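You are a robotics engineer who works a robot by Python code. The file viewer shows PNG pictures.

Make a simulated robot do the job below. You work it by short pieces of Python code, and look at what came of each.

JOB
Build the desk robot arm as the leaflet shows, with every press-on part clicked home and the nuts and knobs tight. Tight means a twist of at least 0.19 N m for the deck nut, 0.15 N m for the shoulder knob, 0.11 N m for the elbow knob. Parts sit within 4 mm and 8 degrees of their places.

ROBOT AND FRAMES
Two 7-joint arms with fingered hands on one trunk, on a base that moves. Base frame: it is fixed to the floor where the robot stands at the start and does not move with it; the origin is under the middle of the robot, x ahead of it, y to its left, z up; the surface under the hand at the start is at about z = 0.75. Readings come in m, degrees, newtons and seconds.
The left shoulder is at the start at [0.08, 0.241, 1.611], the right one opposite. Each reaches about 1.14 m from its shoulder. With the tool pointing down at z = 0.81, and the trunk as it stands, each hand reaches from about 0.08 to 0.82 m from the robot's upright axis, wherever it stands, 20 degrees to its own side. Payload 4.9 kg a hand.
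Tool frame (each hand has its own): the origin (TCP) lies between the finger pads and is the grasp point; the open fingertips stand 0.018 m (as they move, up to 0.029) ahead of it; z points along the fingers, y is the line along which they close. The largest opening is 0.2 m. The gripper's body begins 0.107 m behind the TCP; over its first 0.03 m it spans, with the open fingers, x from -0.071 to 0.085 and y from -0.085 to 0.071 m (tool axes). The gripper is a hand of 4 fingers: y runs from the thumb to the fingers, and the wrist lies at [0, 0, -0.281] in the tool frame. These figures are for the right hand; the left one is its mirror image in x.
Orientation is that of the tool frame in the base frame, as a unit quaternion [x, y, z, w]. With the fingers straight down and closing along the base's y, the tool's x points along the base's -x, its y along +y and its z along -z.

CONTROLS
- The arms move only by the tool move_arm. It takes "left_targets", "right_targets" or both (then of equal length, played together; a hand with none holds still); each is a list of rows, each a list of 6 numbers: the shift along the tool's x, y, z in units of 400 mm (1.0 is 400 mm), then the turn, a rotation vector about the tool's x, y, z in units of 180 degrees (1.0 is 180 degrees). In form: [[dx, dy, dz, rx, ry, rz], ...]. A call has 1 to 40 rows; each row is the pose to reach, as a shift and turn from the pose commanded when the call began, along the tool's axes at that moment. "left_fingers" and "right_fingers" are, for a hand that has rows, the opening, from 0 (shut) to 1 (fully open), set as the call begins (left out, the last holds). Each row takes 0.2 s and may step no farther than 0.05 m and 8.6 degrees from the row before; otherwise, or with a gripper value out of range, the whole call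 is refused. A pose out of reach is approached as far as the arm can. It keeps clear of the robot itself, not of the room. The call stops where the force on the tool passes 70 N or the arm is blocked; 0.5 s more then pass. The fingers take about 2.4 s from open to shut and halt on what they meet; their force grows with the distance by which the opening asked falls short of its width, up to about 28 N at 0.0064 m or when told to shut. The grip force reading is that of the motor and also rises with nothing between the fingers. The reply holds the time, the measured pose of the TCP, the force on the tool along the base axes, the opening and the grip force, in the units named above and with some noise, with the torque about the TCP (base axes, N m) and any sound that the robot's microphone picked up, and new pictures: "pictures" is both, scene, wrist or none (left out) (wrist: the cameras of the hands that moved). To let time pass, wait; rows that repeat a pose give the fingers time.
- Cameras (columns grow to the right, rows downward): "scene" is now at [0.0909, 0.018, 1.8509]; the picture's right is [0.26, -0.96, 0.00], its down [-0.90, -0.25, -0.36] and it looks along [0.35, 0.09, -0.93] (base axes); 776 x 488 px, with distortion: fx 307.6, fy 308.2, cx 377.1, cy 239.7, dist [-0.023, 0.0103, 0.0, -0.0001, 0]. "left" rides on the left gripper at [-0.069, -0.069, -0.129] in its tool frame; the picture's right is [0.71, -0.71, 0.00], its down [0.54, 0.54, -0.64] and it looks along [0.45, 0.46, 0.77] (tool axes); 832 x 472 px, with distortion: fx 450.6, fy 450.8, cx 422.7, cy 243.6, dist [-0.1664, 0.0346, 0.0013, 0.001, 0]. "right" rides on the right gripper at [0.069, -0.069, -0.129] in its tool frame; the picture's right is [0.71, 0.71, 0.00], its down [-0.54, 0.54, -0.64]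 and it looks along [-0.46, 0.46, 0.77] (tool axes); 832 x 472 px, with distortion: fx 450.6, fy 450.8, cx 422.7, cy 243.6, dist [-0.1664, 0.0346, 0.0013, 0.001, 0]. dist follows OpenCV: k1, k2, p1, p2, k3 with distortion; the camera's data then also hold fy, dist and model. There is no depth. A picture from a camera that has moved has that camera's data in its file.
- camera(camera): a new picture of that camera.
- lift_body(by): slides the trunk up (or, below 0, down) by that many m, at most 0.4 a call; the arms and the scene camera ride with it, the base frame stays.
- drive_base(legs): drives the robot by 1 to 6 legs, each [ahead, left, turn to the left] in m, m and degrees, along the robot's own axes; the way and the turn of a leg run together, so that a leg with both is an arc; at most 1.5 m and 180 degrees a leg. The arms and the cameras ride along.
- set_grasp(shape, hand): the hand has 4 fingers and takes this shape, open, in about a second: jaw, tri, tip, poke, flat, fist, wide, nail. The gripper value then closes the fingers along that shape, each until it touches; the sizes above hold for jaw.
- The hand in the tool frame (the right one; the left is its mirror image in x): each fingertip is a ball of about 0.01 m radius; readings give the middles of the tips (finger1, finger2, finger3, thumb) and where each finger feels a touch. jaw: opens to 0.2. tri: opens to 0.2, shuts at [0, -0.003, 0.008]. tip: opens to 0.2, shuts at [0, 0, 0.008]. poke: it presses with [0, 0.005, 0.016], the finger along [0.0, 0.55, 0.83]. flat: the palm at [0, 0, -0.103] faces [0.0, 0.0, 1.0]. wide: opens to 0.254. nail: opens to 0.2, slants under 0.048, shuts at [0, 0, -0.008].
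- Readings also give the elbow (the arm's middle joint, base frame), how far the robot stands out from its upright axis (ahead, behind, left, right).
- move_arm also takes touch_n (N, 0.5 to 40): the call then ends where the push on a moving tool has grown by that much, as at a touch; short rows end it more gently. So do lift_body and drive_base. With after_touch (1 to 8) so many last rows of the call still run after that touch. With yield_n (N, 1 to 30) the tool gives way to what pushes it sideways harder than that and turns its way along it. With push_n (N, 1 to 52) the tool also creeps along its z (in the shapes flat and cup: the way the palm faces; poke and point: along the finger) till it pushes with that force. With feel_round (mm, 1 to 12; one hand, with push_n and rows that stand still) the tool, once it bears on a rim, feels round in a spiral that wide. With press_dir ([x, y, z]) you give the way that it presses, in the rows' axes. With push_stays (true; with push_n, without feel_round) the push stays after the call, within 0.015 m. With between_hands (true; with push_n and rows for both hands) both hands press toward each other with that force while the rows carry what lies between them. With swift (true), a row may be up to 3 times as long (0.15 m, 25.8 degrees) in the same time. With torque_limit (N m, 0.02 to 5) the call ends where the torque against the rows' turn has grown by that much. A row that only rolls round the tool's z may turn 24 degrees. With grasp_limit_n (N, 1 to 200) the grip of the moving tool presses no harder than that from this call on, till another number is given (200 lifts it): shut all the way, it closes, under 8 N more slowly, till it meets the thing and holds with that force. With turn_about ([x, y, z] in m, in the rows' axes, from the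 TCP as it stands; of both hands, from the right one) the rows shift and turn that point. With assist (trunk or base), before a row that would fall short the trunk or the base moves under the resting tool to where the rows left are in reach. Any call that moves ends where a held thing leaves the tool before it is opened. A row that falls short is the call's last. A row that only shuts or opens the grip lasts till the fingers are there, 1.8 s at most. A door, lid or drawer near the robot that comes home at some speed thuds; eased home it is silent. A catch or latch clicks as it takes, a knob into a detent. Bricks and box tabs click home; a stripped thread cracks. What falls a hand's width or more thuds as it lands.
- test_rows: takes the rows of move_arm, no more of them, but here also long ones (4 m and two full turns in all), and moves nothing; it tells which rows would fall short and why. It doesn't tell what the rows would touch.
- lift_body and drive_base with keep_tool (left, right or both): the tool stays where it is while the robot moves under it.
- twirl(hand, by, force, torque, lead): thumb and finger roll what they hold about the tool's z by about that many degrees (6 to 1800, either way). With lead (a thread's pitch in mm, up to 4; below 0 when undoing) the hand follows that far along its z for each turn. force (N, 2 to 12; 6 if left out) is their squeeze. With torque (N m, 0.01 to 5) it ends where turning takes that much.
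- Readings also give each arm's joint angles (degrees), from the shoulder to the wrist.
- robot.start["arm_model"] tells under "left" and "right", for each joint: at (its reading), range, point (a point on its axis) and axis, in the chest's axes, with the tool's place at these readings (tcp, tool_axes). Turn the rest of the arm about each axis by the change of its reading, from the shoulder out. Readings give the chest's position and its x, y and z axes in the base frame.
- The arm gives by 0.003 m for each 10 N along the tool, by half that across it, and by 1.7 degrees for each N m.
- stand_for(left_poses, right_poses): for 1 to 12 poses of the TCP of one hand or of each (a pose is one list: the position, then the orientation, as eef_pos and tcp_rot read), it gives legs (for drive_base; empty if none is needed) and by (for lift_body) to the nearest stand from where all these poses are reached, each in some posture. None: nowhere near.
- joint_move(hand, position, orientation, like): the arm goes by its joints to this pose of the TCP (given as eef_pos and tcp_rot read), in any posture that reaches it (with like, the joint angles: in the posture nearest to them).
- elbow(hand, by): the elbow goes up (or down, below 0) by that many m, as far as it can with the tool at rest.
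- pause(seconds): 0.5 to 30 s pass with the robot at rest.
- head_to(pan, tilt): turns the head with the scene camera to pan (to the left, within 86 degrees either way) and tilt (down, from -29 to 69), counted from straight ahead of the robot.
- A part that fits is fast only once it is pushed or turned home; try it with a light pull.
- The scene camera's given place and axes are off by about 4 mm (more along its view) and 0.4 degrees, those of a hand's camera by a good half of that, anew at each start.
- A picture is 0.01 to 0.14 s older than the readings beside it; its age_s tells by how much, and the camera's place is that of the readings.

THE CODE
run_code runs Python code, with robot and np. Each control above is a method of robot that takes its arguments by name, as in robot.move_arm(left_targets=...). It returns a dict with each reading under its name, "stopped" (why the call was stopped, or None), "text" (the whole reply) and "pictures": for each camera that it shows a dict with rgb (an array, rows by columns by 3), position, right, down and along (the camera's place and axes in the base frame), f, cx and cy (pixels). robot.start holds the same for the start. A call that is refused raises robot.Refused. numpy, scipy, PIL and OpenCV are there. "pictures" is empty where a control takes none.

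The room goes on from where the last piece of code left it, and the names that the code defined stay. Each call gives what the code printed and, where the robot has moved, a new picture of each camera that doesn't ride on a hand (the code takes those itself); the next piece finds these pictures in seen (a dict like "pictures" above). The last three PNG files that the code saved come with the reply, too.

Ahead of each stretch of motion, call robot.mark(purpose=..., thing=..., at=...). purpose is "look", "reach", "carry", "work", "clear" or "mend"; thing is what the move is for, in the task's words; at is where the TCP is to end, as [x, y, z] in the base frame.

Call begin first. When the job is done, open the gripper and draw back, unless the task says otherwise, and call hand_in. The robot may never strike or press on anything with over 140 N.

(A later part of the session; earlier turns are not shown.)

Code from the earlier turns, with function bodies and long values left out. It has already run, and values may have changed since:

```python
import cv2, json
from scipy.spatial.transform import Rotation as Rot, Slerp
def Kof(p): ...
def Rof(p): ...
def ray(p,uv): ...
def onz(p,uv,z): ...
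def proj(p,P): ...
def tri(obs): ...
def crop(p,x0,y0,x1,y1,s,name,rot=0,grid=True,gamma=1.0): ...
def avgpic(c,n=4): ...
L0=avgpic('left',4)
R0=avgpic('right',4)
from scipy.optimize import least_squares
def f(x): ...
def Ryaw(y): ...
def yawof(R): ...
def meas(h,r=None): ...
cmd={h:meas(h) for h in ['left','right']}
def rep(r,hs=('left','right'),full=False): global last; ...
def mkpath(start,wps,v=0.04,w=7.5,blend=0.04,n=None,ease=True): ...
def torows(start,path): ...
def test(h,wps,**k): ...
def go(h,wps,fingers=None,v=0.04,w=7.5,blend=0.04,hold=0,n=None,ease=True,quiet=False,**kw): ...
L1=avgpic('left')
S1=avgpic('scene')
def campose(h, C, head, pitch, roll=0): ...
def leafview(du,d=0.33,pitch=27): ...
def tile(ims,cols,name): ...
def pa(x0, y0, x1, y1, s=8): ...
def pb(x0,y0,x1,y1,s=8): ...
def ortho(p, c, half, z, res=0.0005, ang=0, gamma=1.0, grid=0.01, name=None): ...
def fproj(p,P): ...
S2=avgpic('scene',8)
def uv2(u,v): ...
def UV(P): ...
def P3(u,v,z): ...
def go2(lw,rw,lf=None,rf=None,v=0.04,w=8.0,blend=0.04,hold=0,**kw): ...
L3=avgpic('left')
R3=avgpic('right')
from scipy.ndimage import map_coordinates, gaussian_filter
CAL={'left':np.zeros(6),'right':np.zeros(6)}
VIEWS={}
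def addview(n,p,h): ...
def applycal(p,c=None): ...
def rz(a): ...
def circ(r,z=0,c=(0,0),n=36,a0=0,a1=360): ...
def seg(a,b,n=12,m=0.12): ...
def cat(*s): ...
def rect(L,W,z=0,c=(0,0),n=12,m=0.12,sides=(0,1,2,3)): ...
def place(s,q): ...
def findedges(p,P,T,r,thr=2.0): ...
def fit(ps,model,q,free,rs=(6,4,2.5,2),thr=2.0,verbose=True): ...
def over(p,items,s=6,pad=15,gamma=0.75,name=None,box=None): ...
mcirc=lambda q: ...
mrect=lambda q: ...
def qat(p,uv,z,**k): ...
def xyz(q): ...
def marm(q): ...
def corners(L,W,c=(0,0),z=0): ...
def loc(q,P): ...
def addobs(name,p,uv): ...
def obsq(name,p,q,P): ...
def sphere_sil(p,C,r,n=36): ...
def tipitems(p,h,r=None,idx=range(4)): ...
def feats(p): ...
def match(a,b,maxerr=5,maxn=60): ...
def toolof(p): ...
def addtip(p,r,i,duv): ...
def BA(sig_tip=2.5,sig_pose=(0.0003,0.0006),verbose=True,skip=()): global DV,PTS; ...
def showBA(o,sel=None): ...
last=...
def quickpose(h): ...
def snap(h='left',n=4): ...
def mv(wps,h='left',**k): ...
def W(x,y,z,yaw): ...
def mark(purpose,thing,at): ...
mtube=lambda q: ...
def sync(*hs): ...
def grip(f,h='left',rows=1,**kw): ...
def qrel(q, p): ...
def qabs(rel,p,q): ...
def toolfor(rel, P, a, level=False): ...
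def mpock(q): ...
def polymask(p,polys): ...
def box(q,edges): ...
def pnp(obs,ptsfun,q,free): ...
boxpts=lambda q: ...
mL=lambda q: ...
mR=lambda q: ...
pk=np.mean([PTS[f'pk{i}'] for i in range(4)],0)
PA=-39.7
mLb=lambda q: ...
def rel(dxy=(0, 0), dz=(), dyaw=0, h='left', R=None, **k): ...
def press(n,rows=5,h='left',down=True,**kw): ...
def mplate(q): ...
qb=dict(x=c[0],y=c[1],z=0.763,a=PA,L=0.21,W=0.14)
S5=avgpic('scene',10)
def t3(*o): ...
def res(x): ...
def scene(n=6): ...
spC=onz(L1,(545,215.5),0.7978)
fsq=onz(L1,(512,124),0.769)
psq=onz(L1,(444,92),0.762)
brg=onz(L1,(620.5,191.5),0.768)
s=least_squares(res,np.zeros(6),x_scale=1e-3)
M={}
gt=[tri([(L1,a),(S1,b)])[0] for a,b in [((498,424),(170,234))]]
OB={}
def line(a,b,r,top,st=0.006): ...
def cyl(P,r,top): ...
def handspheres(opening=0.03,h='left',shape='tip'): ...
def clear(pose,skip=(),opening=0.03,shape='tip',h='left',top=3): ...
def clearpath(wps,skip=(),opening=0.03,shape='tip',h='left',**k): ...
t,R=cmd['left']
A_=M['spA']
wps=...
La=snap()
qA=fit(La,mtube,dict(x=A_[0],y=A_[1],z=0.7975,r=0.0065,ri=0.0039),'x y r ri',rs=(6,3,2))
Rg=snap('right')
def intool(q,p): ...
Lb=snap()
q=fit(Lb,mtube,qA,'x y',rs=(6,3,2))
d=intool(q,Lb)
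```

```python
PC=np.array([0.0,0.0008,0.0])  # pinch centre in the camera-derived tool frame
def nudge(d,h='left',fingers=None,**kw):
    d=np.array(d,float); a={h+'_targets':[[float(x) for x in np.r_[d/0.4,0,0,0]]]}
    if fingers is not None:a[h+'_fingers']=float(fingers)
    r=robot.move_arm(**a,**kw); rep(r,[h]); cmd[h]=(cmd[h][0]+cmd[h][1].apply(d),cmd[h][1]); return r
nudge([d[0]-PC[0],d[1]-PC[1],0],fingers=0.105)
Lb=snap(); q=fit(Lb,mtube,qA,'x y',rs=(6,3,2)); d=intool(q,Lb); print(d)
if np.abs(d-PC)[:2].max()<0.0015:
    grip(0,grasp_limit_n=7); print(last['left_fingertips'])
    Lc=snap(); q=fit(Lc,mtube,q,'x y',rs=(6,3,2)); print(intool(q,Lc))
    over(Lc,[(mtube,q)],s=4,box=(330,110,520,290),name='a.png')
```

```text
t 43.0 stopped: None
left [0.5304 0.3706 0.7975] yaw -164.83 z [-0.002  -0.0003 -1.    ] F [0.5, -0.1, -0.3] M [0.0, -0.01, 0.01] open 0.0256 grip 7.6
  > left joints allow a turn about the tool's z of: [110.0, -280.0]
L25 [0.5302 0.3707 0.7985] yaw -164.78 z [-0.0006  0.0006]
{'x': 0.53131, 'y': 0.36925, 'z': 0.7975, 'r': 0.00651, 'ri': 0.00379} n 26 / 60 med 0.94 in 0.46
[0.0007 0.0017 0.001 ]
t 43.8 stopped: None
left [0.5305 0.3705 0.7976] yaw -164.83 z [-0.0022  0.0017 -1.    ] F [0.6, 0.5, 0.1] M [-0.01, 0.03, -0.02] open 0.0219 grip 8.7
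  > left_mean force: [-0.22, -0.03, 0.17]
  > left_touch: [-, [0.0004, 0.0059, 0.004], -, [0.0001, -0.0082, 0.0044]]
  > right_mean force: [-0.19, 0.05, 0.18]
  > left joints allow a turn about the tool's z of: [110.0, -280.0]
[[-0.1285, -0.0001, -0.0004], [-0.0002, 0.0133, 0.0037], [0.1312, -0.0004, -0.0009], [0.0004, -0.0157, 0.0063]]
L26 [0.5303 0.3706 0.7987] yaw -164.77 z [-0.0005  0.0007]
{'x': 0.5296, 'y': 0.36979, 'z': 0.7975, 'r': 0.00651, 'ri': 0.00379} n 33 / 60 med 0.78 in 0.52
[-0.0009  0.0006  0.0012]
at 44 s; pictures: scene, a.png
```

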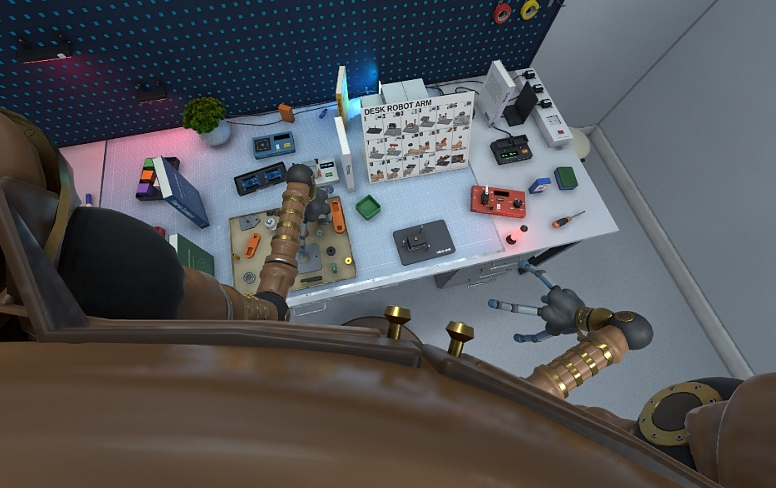

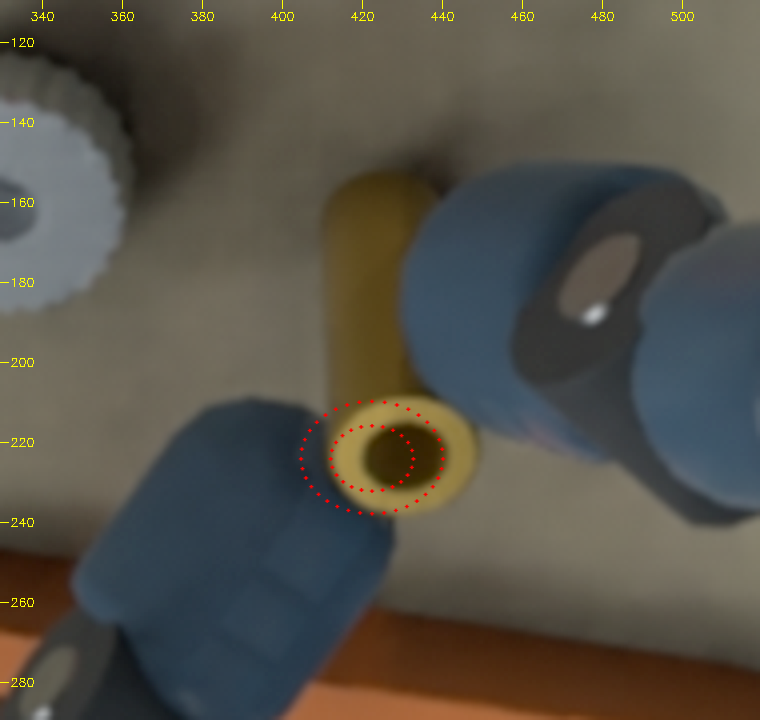

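```python
print(Lb['r']['left_fingertips'],Lb['r']['left_opening'])
def coarse(p,model,q,rng=0.004,st=0.0004,angs=(0,)):
    if 'gx' not in p:
        sm=gaussian_filter(p['rgb'].astype(float),(1,1,0)); p['gy'],p['gx']=np.gradient(sm,axis=(0,1))
    best=(-1,q)
    for da in angs:
        qa=dict(q); 
        if da: qa['a']=q['a']+da
        P,T=place(model(qa),qa); uv=fproj(p,P); t=fproj(p,P+T*1e-4)-uv; t/=np.linalg.norm(t,axis=1,keepdims=True)+1e-12
        Jx=(fproj(p,P+[1e-3,0,0])-uv)*1e3; Jy=(fproj(p,P+[0,1e-3,0])-uv)*1e3
        g=np.arange(-rng,rng+1e-9,st); DX,DY=[a.ravel() for a in np.meshgrid(g,g)]
        U=uv[None]+DX[:,None,None]*Jx[None]+DY[:,None,None]*Jy[None]
        iu=np.clip(np.round(U[...,0]).astype(int),0,p['rgb'].shape[1]-1); iv=np.clip(np.round(U[...,1]).astype(int),0,p['rgb'].shape[0]-1)
        G=-p['gx'][iv,iu]*t[None,:,1,None]+p['gy'][iv,iu]*t[None,:,0,None]
        sc=np.sqrt(np.linalg.norm(G,axis=2)).mean(1); k=sc.argmax()
        if sc[k]>best[0]: best=(sc[k],dict(qa,x=q['x']+DX[k],y=q['y']+DY[k]))
    return best[1]
def find(p,model,q,free='x y',rng=0.004,angs=(0,),rs=(2.5,2,1.5),**k): return fit(p,model,coarse(p,model,q,rng,angs=angs),free,rs=rs,**k)
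def camlocal(p,q):
    R=rz(q.get('a',0))
    if 'tx' in q: R=Rot.from_rotvec(np.radians([q['tx'],q['ty'],0])).as_matrix()@R
    return R.T@(p['position']-xyz(q))
def cylsil(p,q,r,z0,z1,n=10,sides=(1,-1),arc=True,c=(0,0)):
    C=camlocal(p,q)-[c[0],c[1],0]; az=np.arctan2(C[1],C[0]); dl=np.arccos(min(1,r/np.hypot(C[0],C[1])))
    out=[seg((c[0]+r*np.cos(az+s*dl),c[1]+r*np.sin(az+s*dl),z0),(c[0]+r*np.cos(az+s*dl),c[1]+r*np.sin(az+s*dl),z1),n,0.05) for s in sides]
    if arc: out.append(circ(r,z1,c,n+4,np.degrees(az-dl*0.9),np.degrees(az+dl*0.9)))
    return cat(*out)
def mspacer(p): return lambda q:cat(mtube(q),cylsil(p,q,q['r'],-0.012,-0.042,sides=(-1,)),cylsil(p,q,q['r'],-0.034,-0.042,n=3,sides=(1,),arc=False))
q=find(Lc,mtube,dict(qA,z=0.7975)); print(intool(q,Lc))
q=fit(Lc,mspacer(Lc),dict(q,tx=0,ty=0),'x y tx ty',rs=(5,3,2)); print(intool(q,Lc))
q0=fit(La,mspacer(La),dict(qA,tx=0,ty=0),'x y tx ty',rs=(5,3,2))
tile([over(Lc,[(mspacer(Lc),q)],s=6),over(La,[(mspacer(La),q0)],s=6)],2,'a.png')
```

```text
[[-0.1434, 0.0007, -0.0103], [-0.0004, 0.0169, 0.0037], [0.1404, -0.0005, -0.0088], [-0.0003, -0.0179, 0.0057]] 0.0256
{'x': 0.5309, 'y': 0.37238, 'z': 0.7975, 'r': 0.00651, 'ri': 0.00379} n 60 / 60 med 0.25 in 1.00
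[ 0.0011 -0.0016  0.0012]
{'x': 0.53083, 'y': 0.37244, 'z': 0.7975, 'r': 0.00651, 'ri': 0.00379, 'tx': -2.56, 'ty': 1.43} n 76 / 87 med 0.22 in 0.95
[ 0.001  -0.0016  0.0012]
{'x': 0.5321, 'y': 0.37017, 'z': 0.7975, 'r': 0.00651, 'ri': 0.00379, 'tx': 1.14, 'ty': 1.56} n 87 / 87 med 0.12 in 0.93
at 44 s; pictures: a.png
```

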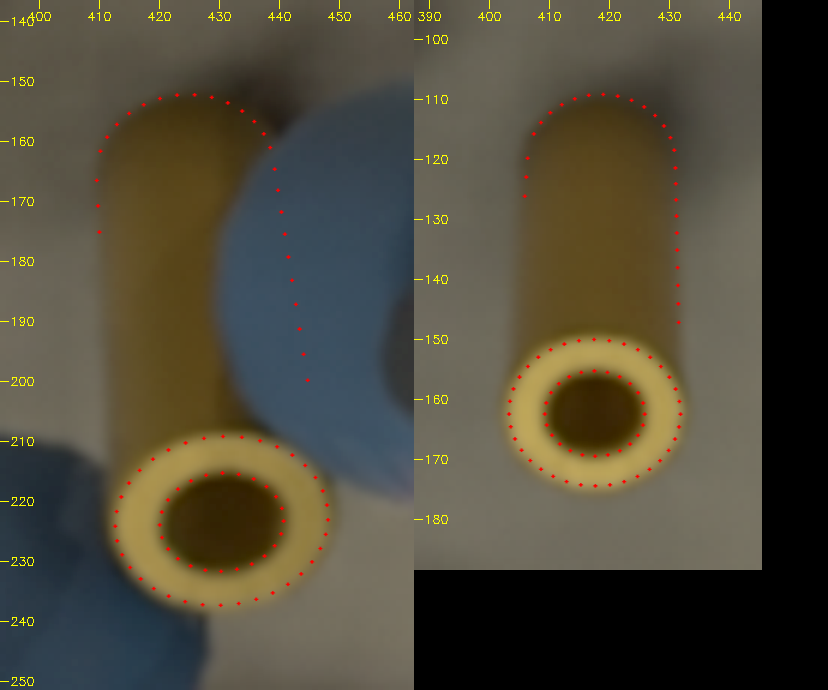

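```python
def mspacer(p,both=False): return lambda q:cat(mtube(q),cylsil(p,q,q['r'],-0.008,-q['H'],sides=(1,-1) if both else (1,)),cylsil(p,q,q['r'],-q['H']+0.007,-q['H'],n=3,sides=(-1,),arc=False))
for p in [La,L3,VIEWS['L24']]:
    q0=find(p,mtube,qA,verbose=False); q0=fit(p,mspacer(p,True),dict(q0,H=0.044),'x y H',rs=(3,2))
SPH=0.044
q=fit(Lc,mspacer(Lc),dict(q,H=SPH),'x y tx ty',rs=(4,3,2))
relP=qrel(dict(q,a=0),Lc); qP=q
def axis_pose(rel,P,yaw):
    # tool pose with the held round part upright at P and the tool at about this yaw
    R=Ryaw(yaw); zax=(R*rel[1]).apply([0,0,1]); ax=np.cross(zax,[0,0,1]); s=np.linalg.norm(ax)
    R=Rot.from_rotvec(ax/max(s,1e-12)*np.arcsin(s))*R
    return np.array(P)-R.apply(rel[0]),R
sB=PTS['studB']; T=axis_pose(relP,[sB[0],sB[1],0.822+SPH+0.012],-129.7)
t,R=toolof(Lc)
wps=[(np.array([t[0],t[1],0.872]),R),W(0.58,0.22,0.895,-148),(T[0]+[0,0,0.018],T[1]),T]
print(clearpath(wps,skip=['spA']))
mark('carry','spacer',[T[0][0],T[0][1],0.806])
mv(wps,v=0.034,blend=0.03)
La=snap();Ra=snap('right')
q=qabs(relP,La,qP)
tile([over(La,[(mspacer(La),q)],s=5,box=(370,90,490,250)),over(Ra,[(mspacer(Ra),q)],s=8,box=(365,225,435,305))],2,'a.png')
```

```text
{'x': 0.5321, 'y': 0.37017, 'z': 0.7975, 'r': 0.00651, 'ri': 0.00379, 'H': 0.04505} n 97 / 97 med 0.10 in 0.92
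{'x': 0.5317, 'y': 0.37167, 'z': 0.7975, 'r': 0.00651, 'ri': 0.00379, 'H': 0.04428} n 95 / 97 med 0.18 in 1.00
{'x': 0.53118, 'y': 0.37028, 'z': 0.7975, 'r': 0.00651, 'ri': 0.00379, 'H': 0.04433} n 97 / 97 med 0.18 in 0.86
{'x': 0.53086, 'y': 0.37242, 'z': 0.7975, 'r': 0.00651, 'ri': 0.00379, 'tx': -3.35, 'ty': 0.15, 'H': 0.044} n 84 / 87 med 0.17 in 0.95
[(2, 'whitebook'), (23, 'silver'), (27, 'jig'), (33, 'uarm')]
t 47.6 stopped: None
left [0.7236 0.0301 0.8765] yaw -130.03 z [-0.0363  0.0448 -0.9983] F [-0.4, -0.1, -1.5] M [-0.01, -0.02, -0.01] open 0.0198 grip 6.8
  > left_touch: [-, [-0.0008, 0.0063, 0.0053], -, [-0.0001, -0.0084, 0.0064]]
  > left joints allow a turn about the tool's z of: [140.0, -240.0]
L27 [0.724  0.0289 0.8775] yaw -129.88 z [-0.036   0.0477]
R28 [ 0.6401 -0.3583  0.9209] yaw 42.71 z [0.0712 0.5411]
at 48 s; pictures: scene, a.png
```

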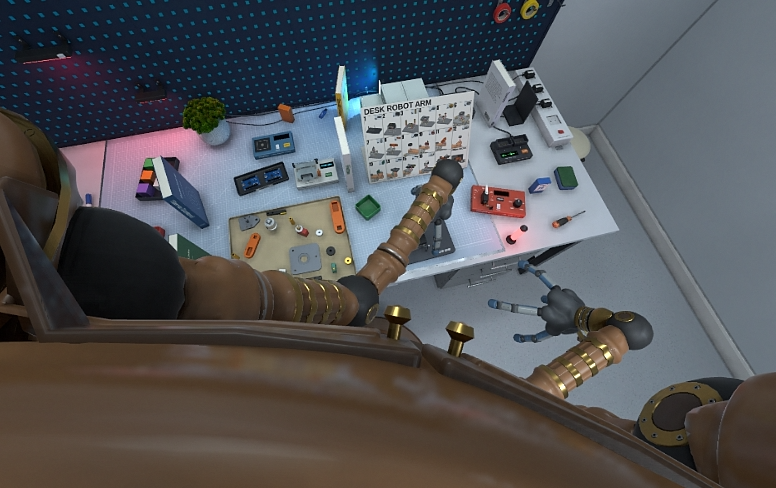

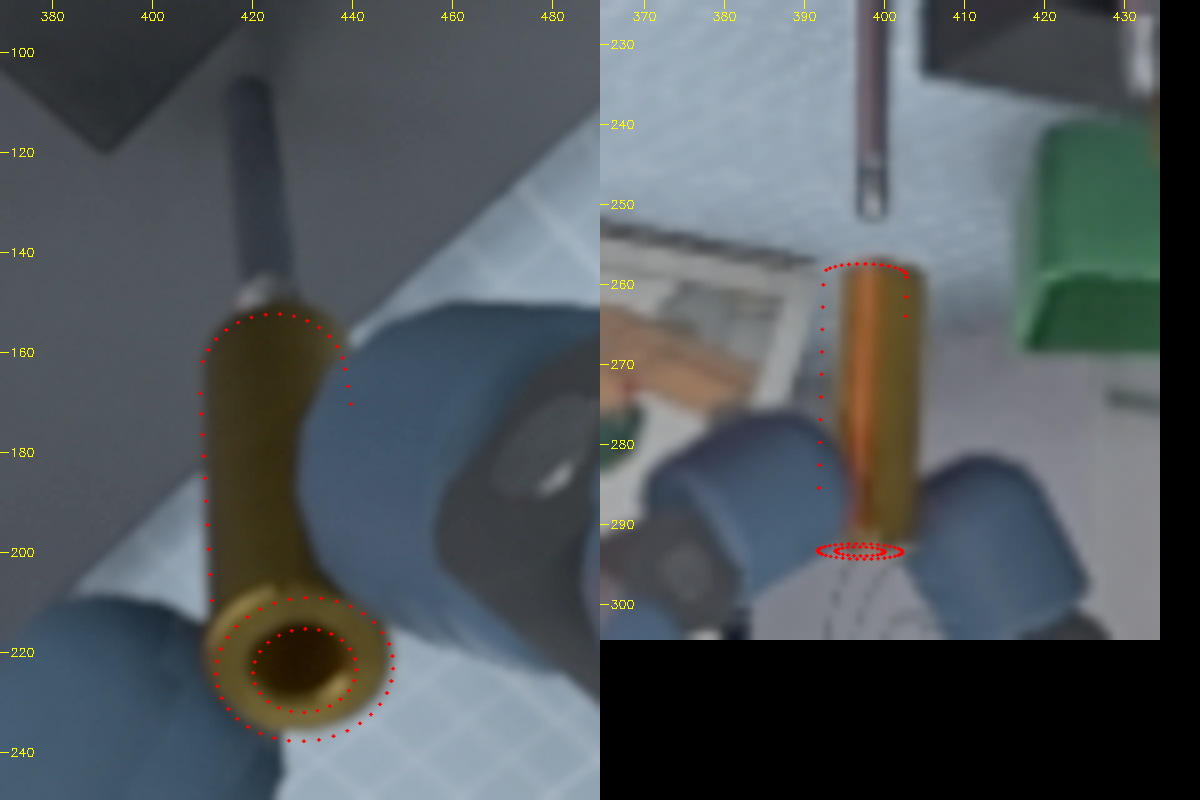

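```python
Sn=scene(4)
print('book shift px',cv2.phaseCorrelate(S5['rgb'][112:196,330:360].mean(2),Sn['rgb'][112:196,330:360].mean(2))[0])
def applycal(p,c=None):
    c=CAL[p['hand']] if c is None else c
    R=p['R0']@Rot.from_rotvec(c[3:]).as_matrix()
    p['position']=p['pos0']+p['R0']@c[:3]+p.get('dpos',0); p['right'],p['down'],p['along']=R.T
    return p
# the parked right camera: keep the adjusted pose of R3, follow only true image shifts
RREF=dict(R3); applycal(RREF,CAL['right']+DV['R3'])
def side(n=6):
    p=avgpic('right',n); p['hand']='right'
    for k in ['position','right','down','along']: p[k]=RREF[k]
    sh=[]
    for (x0,y0,x1,y1) in [(175,235,235,300),(560,135,690,205),(190,85,260,150)]:
        a=RREF['rgb'][y0:y1,x0:x1].mean(2).astype(np.float32); b=p['rgb'][y0:y1,x0:x1].mean(2).astype(np.float32)
        try: _,w=cv2.findTransformECC(a,b,np.eye(2,3,dtype=np.float32),cv2.MOTION_TRANSLATION); sh.append(w[:,2])
        except Exception: pass
    sh=np.median(sh,0); p['cx']=RREF['cx']+sh[0]; p['cy']=RREF['cy']+sh[1]; p['shift']=sh
    return p
def register(p,items,rs=(4,2.5,1.5),free=(0,1),verbose=True):
    # shift the camera so that known things fit
    P,T=cat(*[place(m(q),q) for m,q in items])
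    q=dict(x=0.,y=0.,z=0.)
    m=lambda q:(P,T)
    q=coarse(p,m,q,0.003); q=fit(p,m,q,['xyz'[i] for i in free],rs=rs[1:],verbose=verbose)
    p['dpos']=p.get('dpos',0)-xyz(q); p['position']=p['position']-xyz(q); return -xyz(q)
def mstud(p,z0=-0.002,z1=-0.0605,arc=True): return lambda q:cylsil(p,q,q['r'],z0,z1,n=20,arc=arc)
Ra=side(); print(Ra['shift'])
STUD={}
for n in 'BFS':
    P=PTS['stud'+n]; STUD[n]=dict(x=P[0],y=P[1],z=0.822,r=0.0025)
    ps=[R0,RREF]+([VIEWS['L16']] if n=='B' else [])
    for p in ps: fit(p,mstud(p,-0.004,-0.045,False),STUD[n],'x y r' if 0 else 'x r' if p is RREF else 'y r',rs=(2,1.5))
qSv=dict(x=0.6769,y=0.0208,z=0.8035,a=PA,L=0.0625,W=0.0385)
over(La,[(mstud(La,-0.012),STUD['B']),(mrect,qSv),(mplate,dict(qb,z=0.7615))],s=3,box=(230,0,620,240),name='a.png')
```

```text
book shift px (-0.3040670258146907, -0.2179666417974886)
[-0.2415  0.0234]
{'x': np.float64(0.724), 'y': 0.03231, 'z': 0.822, 'r': 0.00276} n 34 / 40 med 0.08 in 1.00
{'x': 0.72449, 'y': np.float64(0.03225), 'z': 0.822, 'r': 0.00286} n 40 / 40 med 0.06 in 1.00
{'x': np.float64(0.724), 'y': 0.032, 'z': 0.822, 'r': 0.00291} n 34 / 40 med 0.07 in 0.97
{'x': np.float64(0.67397), 'y': -0.02706, 'z': 0.822, 'r': 0.00277} n 38 / 40 med 0.08 in 1.00
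{'x': 0.67434, 'y': np.float64(-0.02768), 'z': 0.822, 'r': 0.00286} n 39 / 40 med 0.20 in 0.95
{'x': np.float64(0.63617), 'y': 0.05467, 'z': 0.822, 'r': 0.00303} n 32 / 40 med 0.15 in 0.97
{'x': 0.63629, 'y': np.float64(0.05487), 'z': 0.822, 'r': 0.0028} n 40 / 40 med 0.10 in 1.00
at 48 s; pictures: a.png
```

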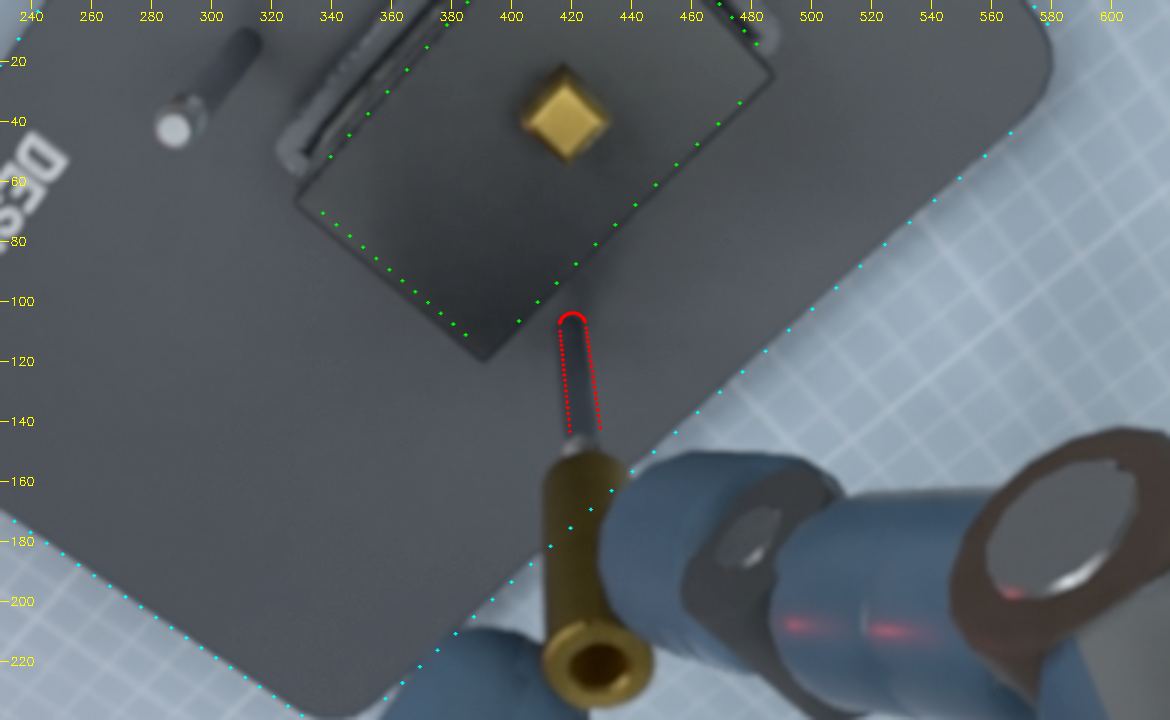

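```python
def refined(n):
    p=dict(VIEWS[n]); p.pop('dpos',None); return applycal(p,CAL[p['hand']]+DV[n])
R0r=refined('R0');L16r=refined('L16')
for n in 'BFS':
    STUD[n]['r']=0.00285
    mm={id(p):mstud(p,-0.004,-0.045,False) for p in [R0r,RREF]}
    ob=[]
    q=STUD[n]
    for it in range(2):
        ob=[(p,)+findedges(p,*place(mm[id(p)](q),q),2) for p in [R0r,RREF]]
        f=lambda x:np.concatenate([((fproj(p,place(mm[id(p)](q),dict(q,x=x[0]/1e3,y=x[1]/1e3))[0])-e)*nn).sum(1)[ok] for p,e,nn,ok in ob])
        s=least_squares(f,[q['x']*1e3,q['y']*1e3],loss='cauchy',f_scale=0.4); q=dict(q,x=s.x[0]/1e3,y=s.x[1]/1e3)
    STUD[n]=q; print(n,xyz(q),rz(-PA)@(xyz(q)-[pk[0],pk[1],0]))
qb=fit([R0r,L16r],mplate,dict(qb,z=0.7615),'x y a L W',rs=(3,2,1.5))
def fitm(items,q,free,rs=(3,2,1.5),verbose=True,prior=None):
    # items: [(picture, model)]
    q=dict(q); free=free.split(); sc=np.array([1.0 if k in('a','tx','ty') else 1e-3 for k in free]); q00=dict(q)
    for r in rs:
        ob=[(p,m)+findedges(p,*place(m(q),q),r) for p,m in items]
        def res(x):
            qq=dict(q); qq.update(zip(free,x*sc))
            o=[((fproj(p,place(m(qq),qq)[0])-e)*n).sum(1)[ok] for p,m,e,n,ok in ob]
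            if prior: o.append([(qq[k]-q00[k])/sg*0.3 for k,sg in prior.items()]*4)
            return np.concatenate(o)
        s=least_squares(res,np.array([q[k] for k in free])/sc,loss='cauchy',f_scale=max(0.4,r/5))
        q.update(zip(free,map(float,s.x*sc)))
    if verbose: print({k:round(float(v),2 if k in('a','tx','ty') else 5) for k,v in q.items() if k in free or k in 'xyz'},'n',len(s.fun),'med %.2f'%np.median(abs(s.fun)),'in %.2f'%np.mean(abs(s.fun)<0.8))
    return q
print(register(La,[(mstud(La,-0.012),STUD['B']),(mstud(La,-0.006),STUD['F']),(mplate,qb)]))
def mspR(p,z0=-0.016): return lambda q:cylsil(p,q,q['r'],z0,-q['H'],n=14)
q=find(La,mtube,qabs(relP,La,qP))
qr=find(Ra,mspR(Ra),q,'x z')
q=fitm([(La,mspacer(La)),(Ra,mspR(Ra))],dict(q,x=qr['x']),'x y z tx ty',rs=(4,3,2,1.5))
print('bottom',loc(q,[0,0,-SPH])[0]-xyz(STUD['B']))
tile([over(La,[(mspacer(La),q),(mstud(La,-0.012),STUD['B'])],s=5,box=(370,90,490,250)),over(Ra,[(mspR(Ra),q),(mstud(Ra),STUD['B'])],s=8,box=(365,225,435,305))],2,'a.png')
```

```text
B [0.7245 0.0324 0.822 ] [0.0293 0.0393 0.822 ]
F [ 0.6744 -0.0274  0.822 ] [ 0.0289 -0.0387  0.822 ]
S [0.6363 0.0548 0.822 ] [-0.0529  0.0003  0.822 ]
{'x': 0.70141, 'y': 0.00036, 'z': 0.7615, 'a': -39.68, 'L': 0.21017, 'W': 0.13977} n 107 / 240 med 0.15 in 0.86
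{'x': 0.00061, 'y': -0.00081, 'z': 0.0} n 195 / 248 med 0.18 in 0.86
[-0.0006  0.0008 -0.    ]
{'x': 0.72207, 'y': 0.03128, 'z': np.float64(0.87642), 'r': 0.00651, 'ri': 0.00379, 'tx': np.float64(-0.12), 'ty': np.float64(0.22), 'H': 0.044, 'a': np.float64(34.88)} n 57 / 60 med 0.33 in 0.81
{'x': 0.7221, 'y': np.float64(0.03048), 'z': 0.87616, 'r': 0.00651, 'ri': 0.00379, 'tx': np.float64(-0.12), 'ty': np.float64(0.22), 'H': 0.044, 'a': np.float64(34.88)} n 46 / 46 med 0.21 in 0.91
{'x': 0.72266, 'y': 0.03132, 'z': 0.87563, 'tx': 0.58, 'ty': 1.13} n 128 med 0.26 in 0.89
bottom [-0.0027 -0.0006  0.0096]
at 48 s; pictures: a.png
```

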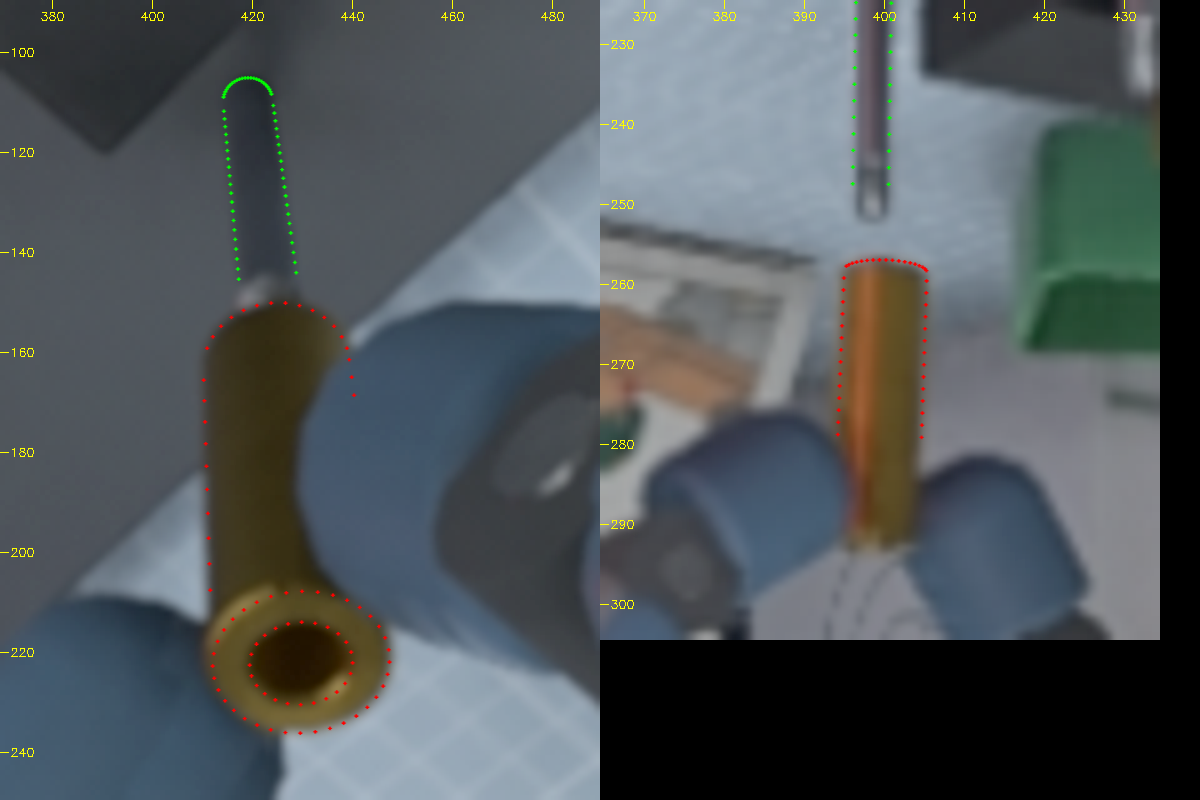

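```python
def qrot(q):
    R=Rot.from_matrix(rz(q.get('a',0)))
    return Rot.from_rotvec(np.radians([q.get('tx',0),q.get('ty',0),0]))*R
def corr(q,P,a=None,ref=(0,0,0),h='left',gain_t=1.0):
    # the commanded pose that brings the held part's point ref to P, upright (and to heading a)
    p,R=cmd[h]; X=loc(q,ref)[0]
    dR=Rot.from_rotvec(-gain_t*np.radians([q.get('tx',0),q.get('ty',0),0]))
    if a is not None: dR=Rot.from_euler('z',(a-q['a']+180)%360-180,degrees=True)*dR
    return np.array(P,float)+dR.apply(p-X),dR*R
def safe(wps,skip=(),need=6,**k):
    c=clearpath(wps,skip,**k); print('clearance',c)
    if c[0][0]<need: raise RuntimeError('path too close')
def hold_rel(q,p):
    # part pose in the tool frame, for a registered picture
    t,R=toolof(p); t=t+p.get('dpos',0); return R.inv().apply(xyz(q)-t),R.inv()*qrot(q)
def held(rel_,p,q):
    t,R=toolof(p); return qabs(rel_,(t+p.get('dpos',0),R),q)
relP=hold_rel(q,La); qP=q
def look_spacer(n,show=True):
    global relP,qP,La,Ra
    La=snap();Ra=side()
    its=[(mstud(La,-0.014),STUD[n]),(mplate,qb)]+[(mstud(La,-0.006),STUD[k]) for k in FREE if k!=n]
    print('reg',register(La,its,verbose=False)*1000)
    q=held(relP,La,qP); q=find(La,mtube,q,rng=0.002,verbose=False)
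    q=fitm([(La,mspacer(La)),(Ra,mspR(Ra))],q,'x y z tx ty',rs=(4,3,2,1.5))
    relP=hold_rel(q,La); qP=q
    print('bottom-stud mm',(loc(q,[0,0,-SPH])[0]-xyz(STUD[n]))*1000)
    if show:
        u=fproj(Ra,xyz(STUD[n]))[0].astype(int)
        tile([over(La,[(mspacer(La),q),(mstud(La,-0.012),STUD[n])],s=4,box=(370,90,490,250)),over(Ra,[(mspR(Ra),q),(mstud(Ra),STUD[n])],s=8,box=(u[0]-30,u[1]-25,u[0]+30,u[1]+55))],2,'a.png')
    return q
FREE='BFS'
sync('left'); T=corr(q,xyz(STUD['B'])+[0,0,0.003],ref=(0,0,-SPH))
go('left',[T],v=0.004,hold=1)
q=look_spacer('B')
```

```text
t 48.9 stopped: None
left [0.7239 0.0311 0.8706] yaw -129.92 z [-0.015   0.0415 -0.999 ] F [0.1, 1.0, -0.7] M [0.0, 0.01, -0.04] open 0.02 grip 7.2
  > left_touch: [-, [0.0016, 0.0064, 0.0046], -, [0.0005, -0.0085, 0.0061]]
  > left joints allow a turn about the tool's z of: [140.0, -250.0]
L29 [0.726  0.0297 0.8712] yaw -129.91 z [-0.0172  0.0402]
reg [-1.1152  0.7793 -0.    ]
{'x': 0.72471, 'y': 0.03283, 'z': 0.86951, 'tx': 0.13, 'ty': -0.57} n 124 med 0.30 in 0.92
bottom-stud mm [0.6209 0.5386 3.5085]
at 49 s; pictures: scene, a.png
```

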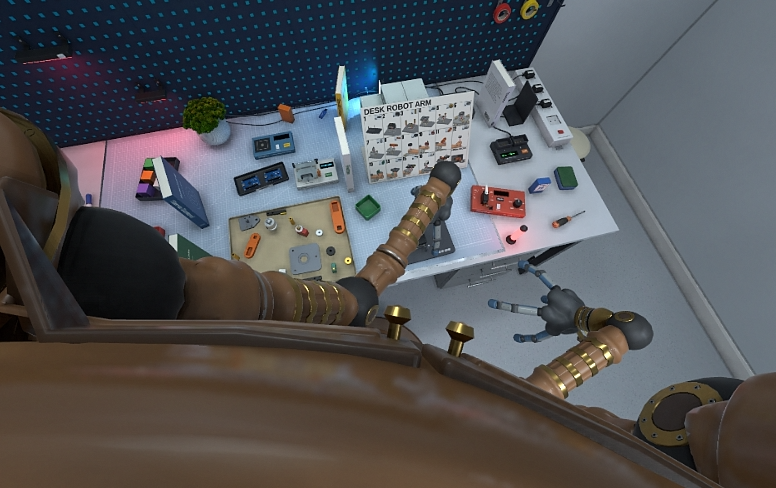

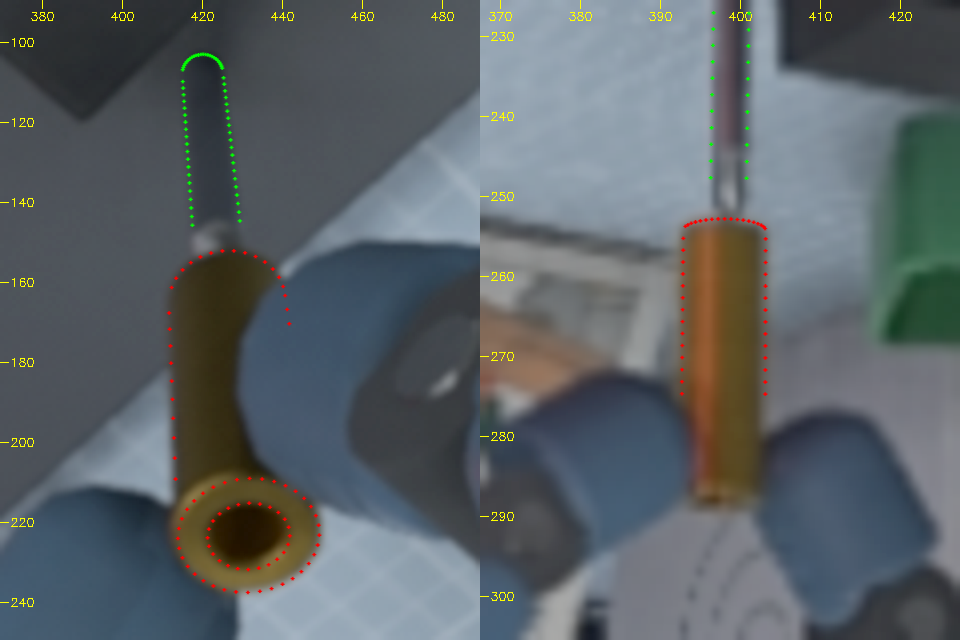

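```python
def insert(q,P,ref,depth,a=None,slow=0.008,touch=4,h='left',v=0.005,gain_t=0.5,**kw):
    # P: where ref is at the mouth; go on down by depth, stop at a touch
    sync(h); z0=loc(q,ref)[0][2]; t0=quickpose(h)[0]
    T=corr(q,[P[0],P[1],max(P[2]+0.0015,z0-0.0015) if z0>P[2]+0.0015 else z0],a,ref,h,gain_t)
    zt=max(P[2]+0.0015,z0-0.0015) if z0>P[2]+0.0015 else z0
    zs=list(np.arange(zt,P[2]-slow,-0.0025))[1:]; zs+=list(np.arange(zs[-1] if zs else zt,P[2]-depth,-v))[1:]+[P[2]-depth]
    path=[T]+[(T[0]+[0,0,z-zt],T[1]) for z in zs]
    r=robot.move_arm(**{h+'_targets':torows(cmd[h],path[:40])},touch_n=touch,**kw); rep(r,[h]); cmd[h]=quickpose(h)
    print('ref now at z %.4f, %.1f mm below the mouth'%(z0+cmd[h][0][2]-t0[2],(P[2]-(z0+cmd[h][0][2]-t0[2]))*1000)); return r
r=insert(q,xyz(STUD['B']),(0,0,-SPH),0.064,touch=3)
Ra=side(); crop(Ra,375,180,450,275,8,'a.png',rot=180)
```

```text
t 52.8 stopped: stopped in row 17 (left hand): the force on the tool changed by as much as was asked; the commanded pose now lies on the row's line, as far along as the tool got
left [0.7236 0.0302 0.8066] yaw -129.92 z [-0.015   0.0415 -0.999 ] F [-0.2, 1.2, 1.2] M [-0.02, 0.0, -0.02] open 0.0187 grip 7.3
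  > left_touch: [-, [0.0003, 0.0057, 0.0054], -, [0.0002, -0.0081, 0.006]]
  > left joints allow a turn about the tool's z of: [140.0, -240.0]
  > stopped in row 17 (left hand): the force on the tool changed by as much as was asked; the commanded pose now lies on the row's line, as far along as the tool got
ref now at z 0.7613, 60.7 mm below the mouth
at 53 s; pictures: scene, a.png
```

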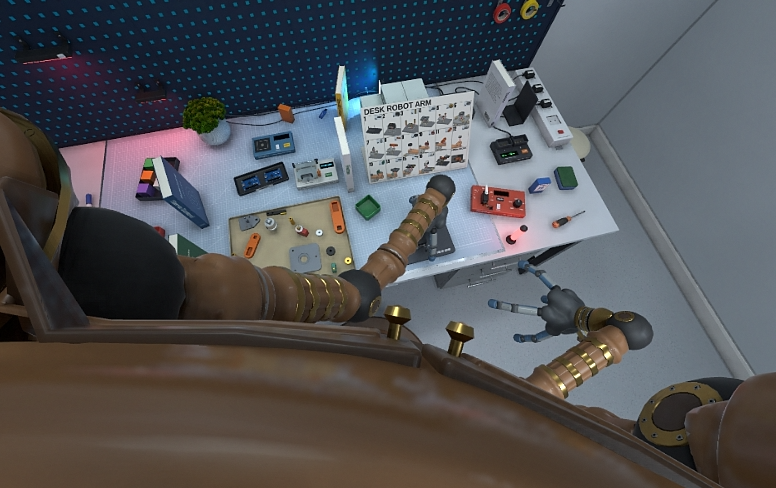

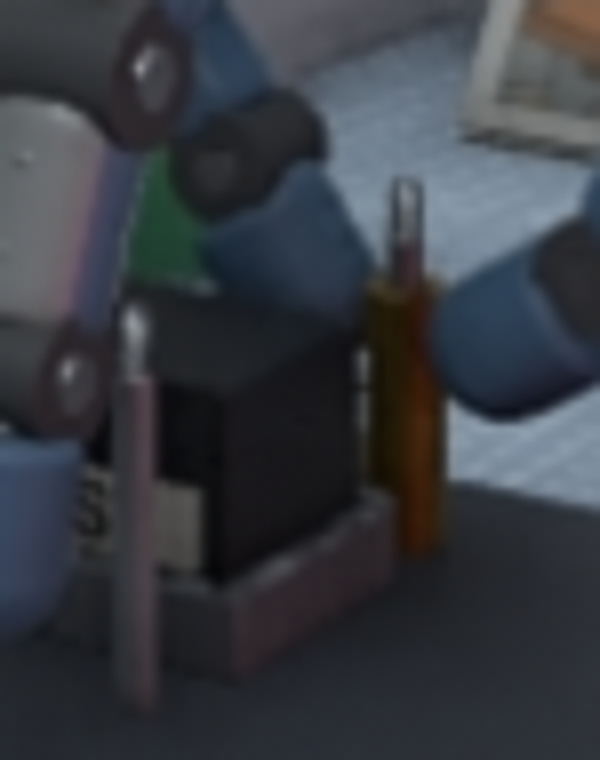

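```python
del OB['spA']; FREE='FS'
def release_go(thing,f,up,wps,nxt,at,skip=(),f2=None,unload=0.0,shape='tip',v=0.04,**k):
    sync('left'); t,R=cmd['left']
    first=[(t+[0,0,unload+0.0005],R)]
    rest=[(np.array([t[0],t[1],up]),R)]+wps
    safe(first+rest,skip,opening=f*0.2,shape=shape,blend=0.025)
    mark('clear',thing,[t[0],t[1],up])
    go('left',first,fingers=f,n=2,quiet=True)
    mark('reach',nxt,at)
    return go('left',rest,fingers=f2,w=8.3,blend=0.025,v=v,**k)
B_=M['spB']
wps=[W(0.50,0.20,0.885,-105),W(B_[0],B_[1]-0.01,0.885,-80),W(B_[0],B_[1],0.845,-80)]
release_go('spacer',0.15,0.875,wps,'spacer',[B_[0],B_[1],0.798],skip=['studB','studF','spB'])
La=snap()
qA=find(La,mtube,dict(x=B_[0],y=B_[1],z=0.7975,r=0.0065,ri=0.0038),rng=0.007)
over(La,[(mtube,qA)],s=2,box=(0,0,832,472),name='a.png')
```

```text
clearance [(29, 'red'), (29, 'turret'), (40, 'studS'), (64, 'silver')]
t 59.9 stopped: None
left [0.4743 0.453  0.844 ] yaw -79.70 z [-0.0026 -0.0031 -1.    ] F [-0.7, 0.4, 0.3] M [0.01, 0.0, -0.04] open 0.0304 grip 0.2
  > left joints allow a turn about the tool's z of: [200.0, -200.0]
L30 [0.4779 0.4517 0.8457] yaw -79.67 z [-0.0016 -0.007 ]
{'x': 0.47747, 'y': 0.45198, 'z': 0.7975, 'r': 0.0065, 'ri': 0.0038} n 58 / 60 med 0.28 in 0.71
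at 60 s; pictures: scene, a.png
```

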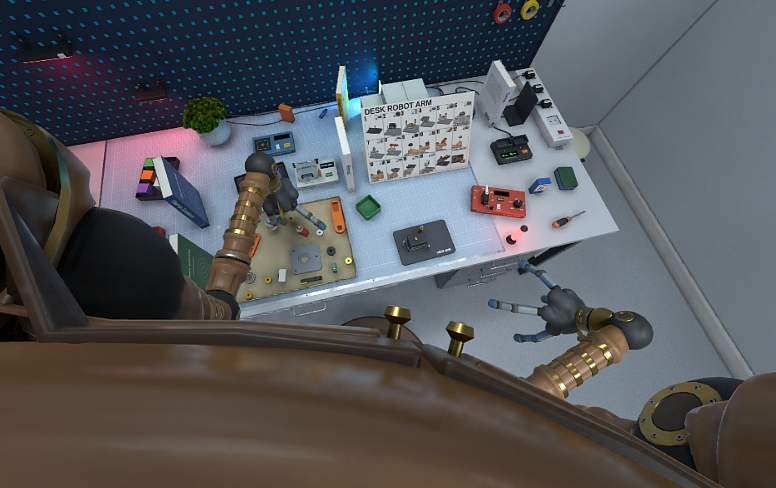

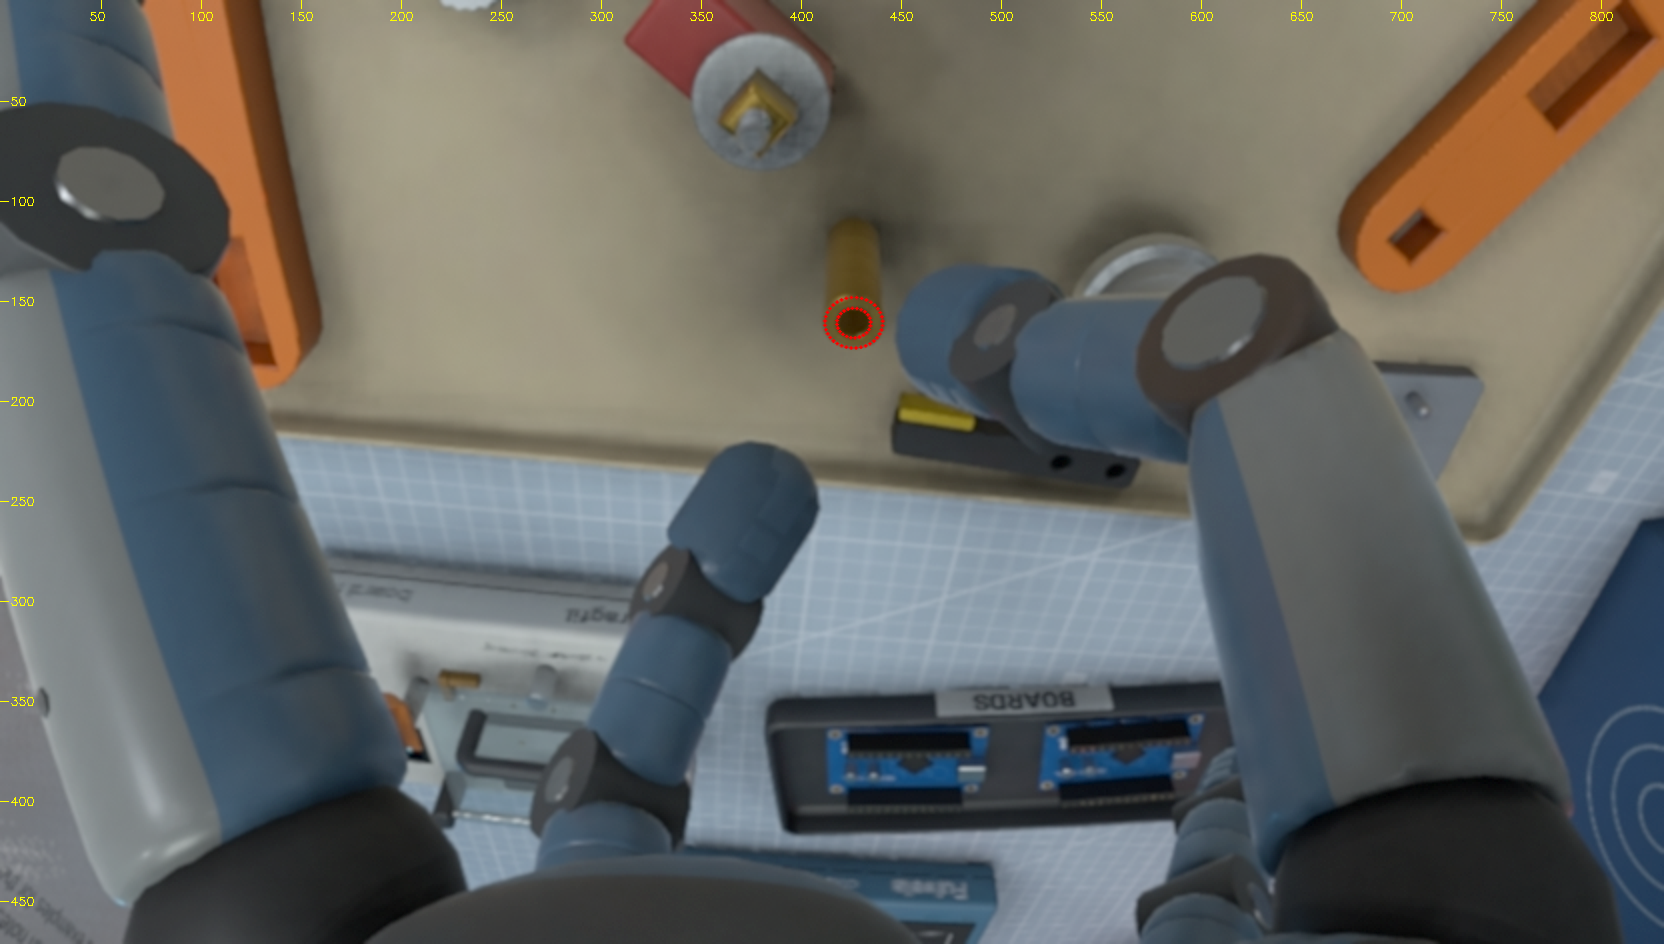

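```python
PC=np.array([0.0004,-0.0003,0.0])
def pick(model,q,z,yaw,f,limit,off=(0,0),tol=0.0013,rng=0.005,free='x y',skip=(),shape='tip',h='left',need=3,close=True,mid=0.014):
    # go down to the part, look, centre if needed, and shut
    global Lb,Lc
    R=Ryaw(yaw); g=loc(q,[off[0],off[1],0])[0]-R.apply(PC)
    sync(h); wps=[(np.array([g[0],g[1],z+mid]),R),(np.array([g[0],g[1],z]),R)]
    safe(wps,skip,need=need,opening=f*0.2,shape=shape,blend=0.01)
    r=go(h,wps,fingers=f,v=0.016,blend=0.01)
    if r['stopped']: return None
    Lb=snap(h); m=model(Lb); q=find(Lb,m,q,free,rng=rng)
    t,R=toolof(Lb); d=R.inv().apply(loc(q,[off[0],off[1],0])[0]-t)-PC; print('part off the pinch centre mm',d*1000)
    over(Lb,[(m,q)],s=3,pad=40,name='a.png')
    if np.abs(d[:2]).max()>0.0045 or not close: return q
    if np.abs(d[:2]).max()>tol: nudge([d[0],d[1],0],h)
    grip(0,h,grasp_limit_n=limit); print(last[h+'_fingertips'])
    Lc=snap(h); m=model(Lc); q=find(Lc,m,q,free,rng=0.004); print('in tool mm',intool(q,Lc)*1000)
    over(Lc,[(m,q)],s=3,pad=40,name='a.png')
    return q
q=pick(lambda p:mtube,qA,0.7985,-80,0.14,7,skip=['spB'])
```

```text
clearance [(17, 'silver'), (24, 'turret'), (25, 'red'), (37, 'boards')]
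t 61.6 stopped: None
left [0.4758 0.4522 0.7972] yaw -80.18 z [ 0.0031 -0.0026 -1.    ] F [-0.1, -0.2, 0.3] M [-0.01, 0.01, 0.0] open 0.0281 grip 0.0
  > left joints allow a turn about the tool's z of: [190.0, -200.0]
L31 [0.4762 0.4532 0.7974] yaw -80.13 z [ 0.0045 -0.0025]
{'x': 0.47623, 'y': 0.45357, 'z': 0.7975, 'r': 0.0065, 'ri': 0.0038} n 54 / 60 med 0.30 in 0.81
part off the pinch centre mm [-0.0574  0.4006 -0.1456]
t 63.1 stopped: None
left [0.4759 0.4523 0.7971] yaw -80.18 z [ 0.0031 -0.0026 -1.    ] F [-1.2, 0.5, -0.3] M [0.0, 0.05, 0.0] open 0.0111 grip 6.6
  > left_mean force: [0.13, -0.17, 0.01]
  > left_touch: [-, [0.0004, 0.0065, 0.0078], -, [-0.0004, -0.0067, 0.0077]]
  > right_mean force: [-0.15, -0.01, -0.12]
  > left joints allow a turn about the tool's z of: [190.0, -200.0]
[[-0.134, -0.0005, -0.0045], [0.0001, 0.0152, 0.0086], [0.132, -0.0002, -0.002], [0.0011, -0.0135, 0.0075]]
L32 [0.4762 0.4533 0.7973] yaw -80.12 z [ 0.0048 -0.0022]
{'x': 0.47578, 'y': 0.45388, 'z': 0.7975, 'r': 0.0065, 'ri': 0.0038} n 54 / 60 med 0.32 in 0.87
in tool mm [ 0.6833 -0.327  -0.2083]
at 63 s; pictures: scene, a.png
```

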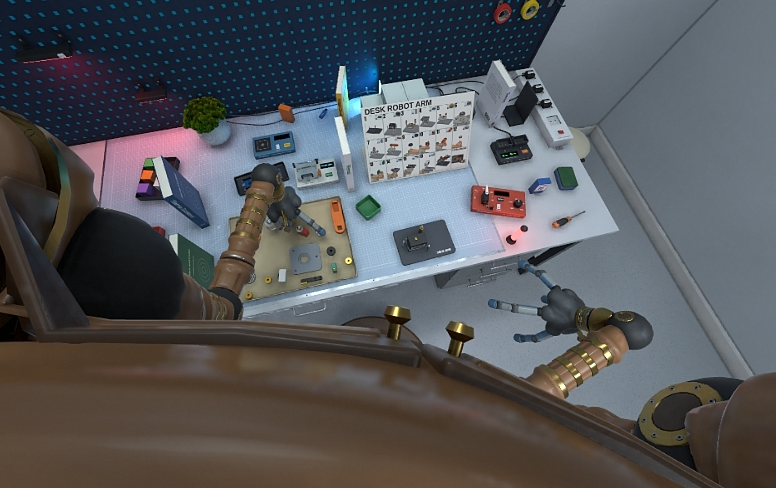

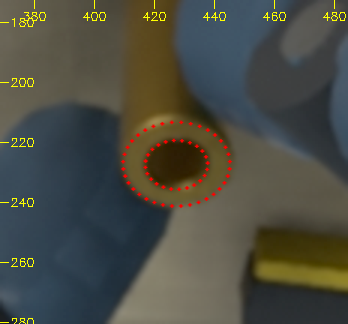

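```python
q=fit(Lc,mspacer(Lc),dict(q,H=SPH,tx=0,ty=0,a=0),'x y tx ty',rs=(3,2,1.5)); relP=hold_rel(q,Lc); qP=q
del OB['spB']
s_=xyz(STUD['S']); T=axis_pose(relP,s_+[0,0,SPH+0.008],-39.7)
sync('left');t,R=cmd['left']
wps=[(np.array([t[0],t[1],0.89]),R),W(0.52,0.22,0.90,-58),(T[0]+[0,0,0.022],T[1]),T]
safe(wps,blend=0.03)
mark('carry','spacer',[T[0][0],T[0][1],0.806])
go('left',wps,v=0.034,blend=0.03)
q=look_spacer('S')
```

```text
{'x': 0.47575, 'y': 0.45381, 'z': 0.7975, 'r': 0.0065, 'ri': 0.0038, 'H': 0.044, 'tx': 0.02, 'ty': -1.35, 'a': 0} n 77 / 87 med 0.25 in 0.90
clearance [(20, 'silver'), (22, 'turret'), (24, 'red'), (36, 'studS')]
t 67.9 stopped: None
left [0.6349 0.0536 0.8723] yaw -39.77 z [-0.0143 -0.0161 -0.9998] F [0.5, -0.6, -0.2] M [0.03, -0.03, 0.03] open 0.0116 grip 6.7
  > left_touch: [-, [0.0004, 0.007, 0.0075], -, [0.0004, -0.0067, 0.0073]]
  > left joints allow a turn about the tool's z of: [220.0, -120.0]
L33 [0.6371 0.053  0.873 ] yaw -39.85 z [-0.0171 -0.0155]
reg [ 0.0277  1.0918 -0.    ]
{'x': 0.63661, 'y': 0.05458, 'z': 0.87328, 'tx': -0.43, 'ty': 0.92} n 117 med 0.25 in 0.86
bottom-stud mm [-0.3712 -0.5915  7.2849]
at 68 s; pictures: scene, a.png
```

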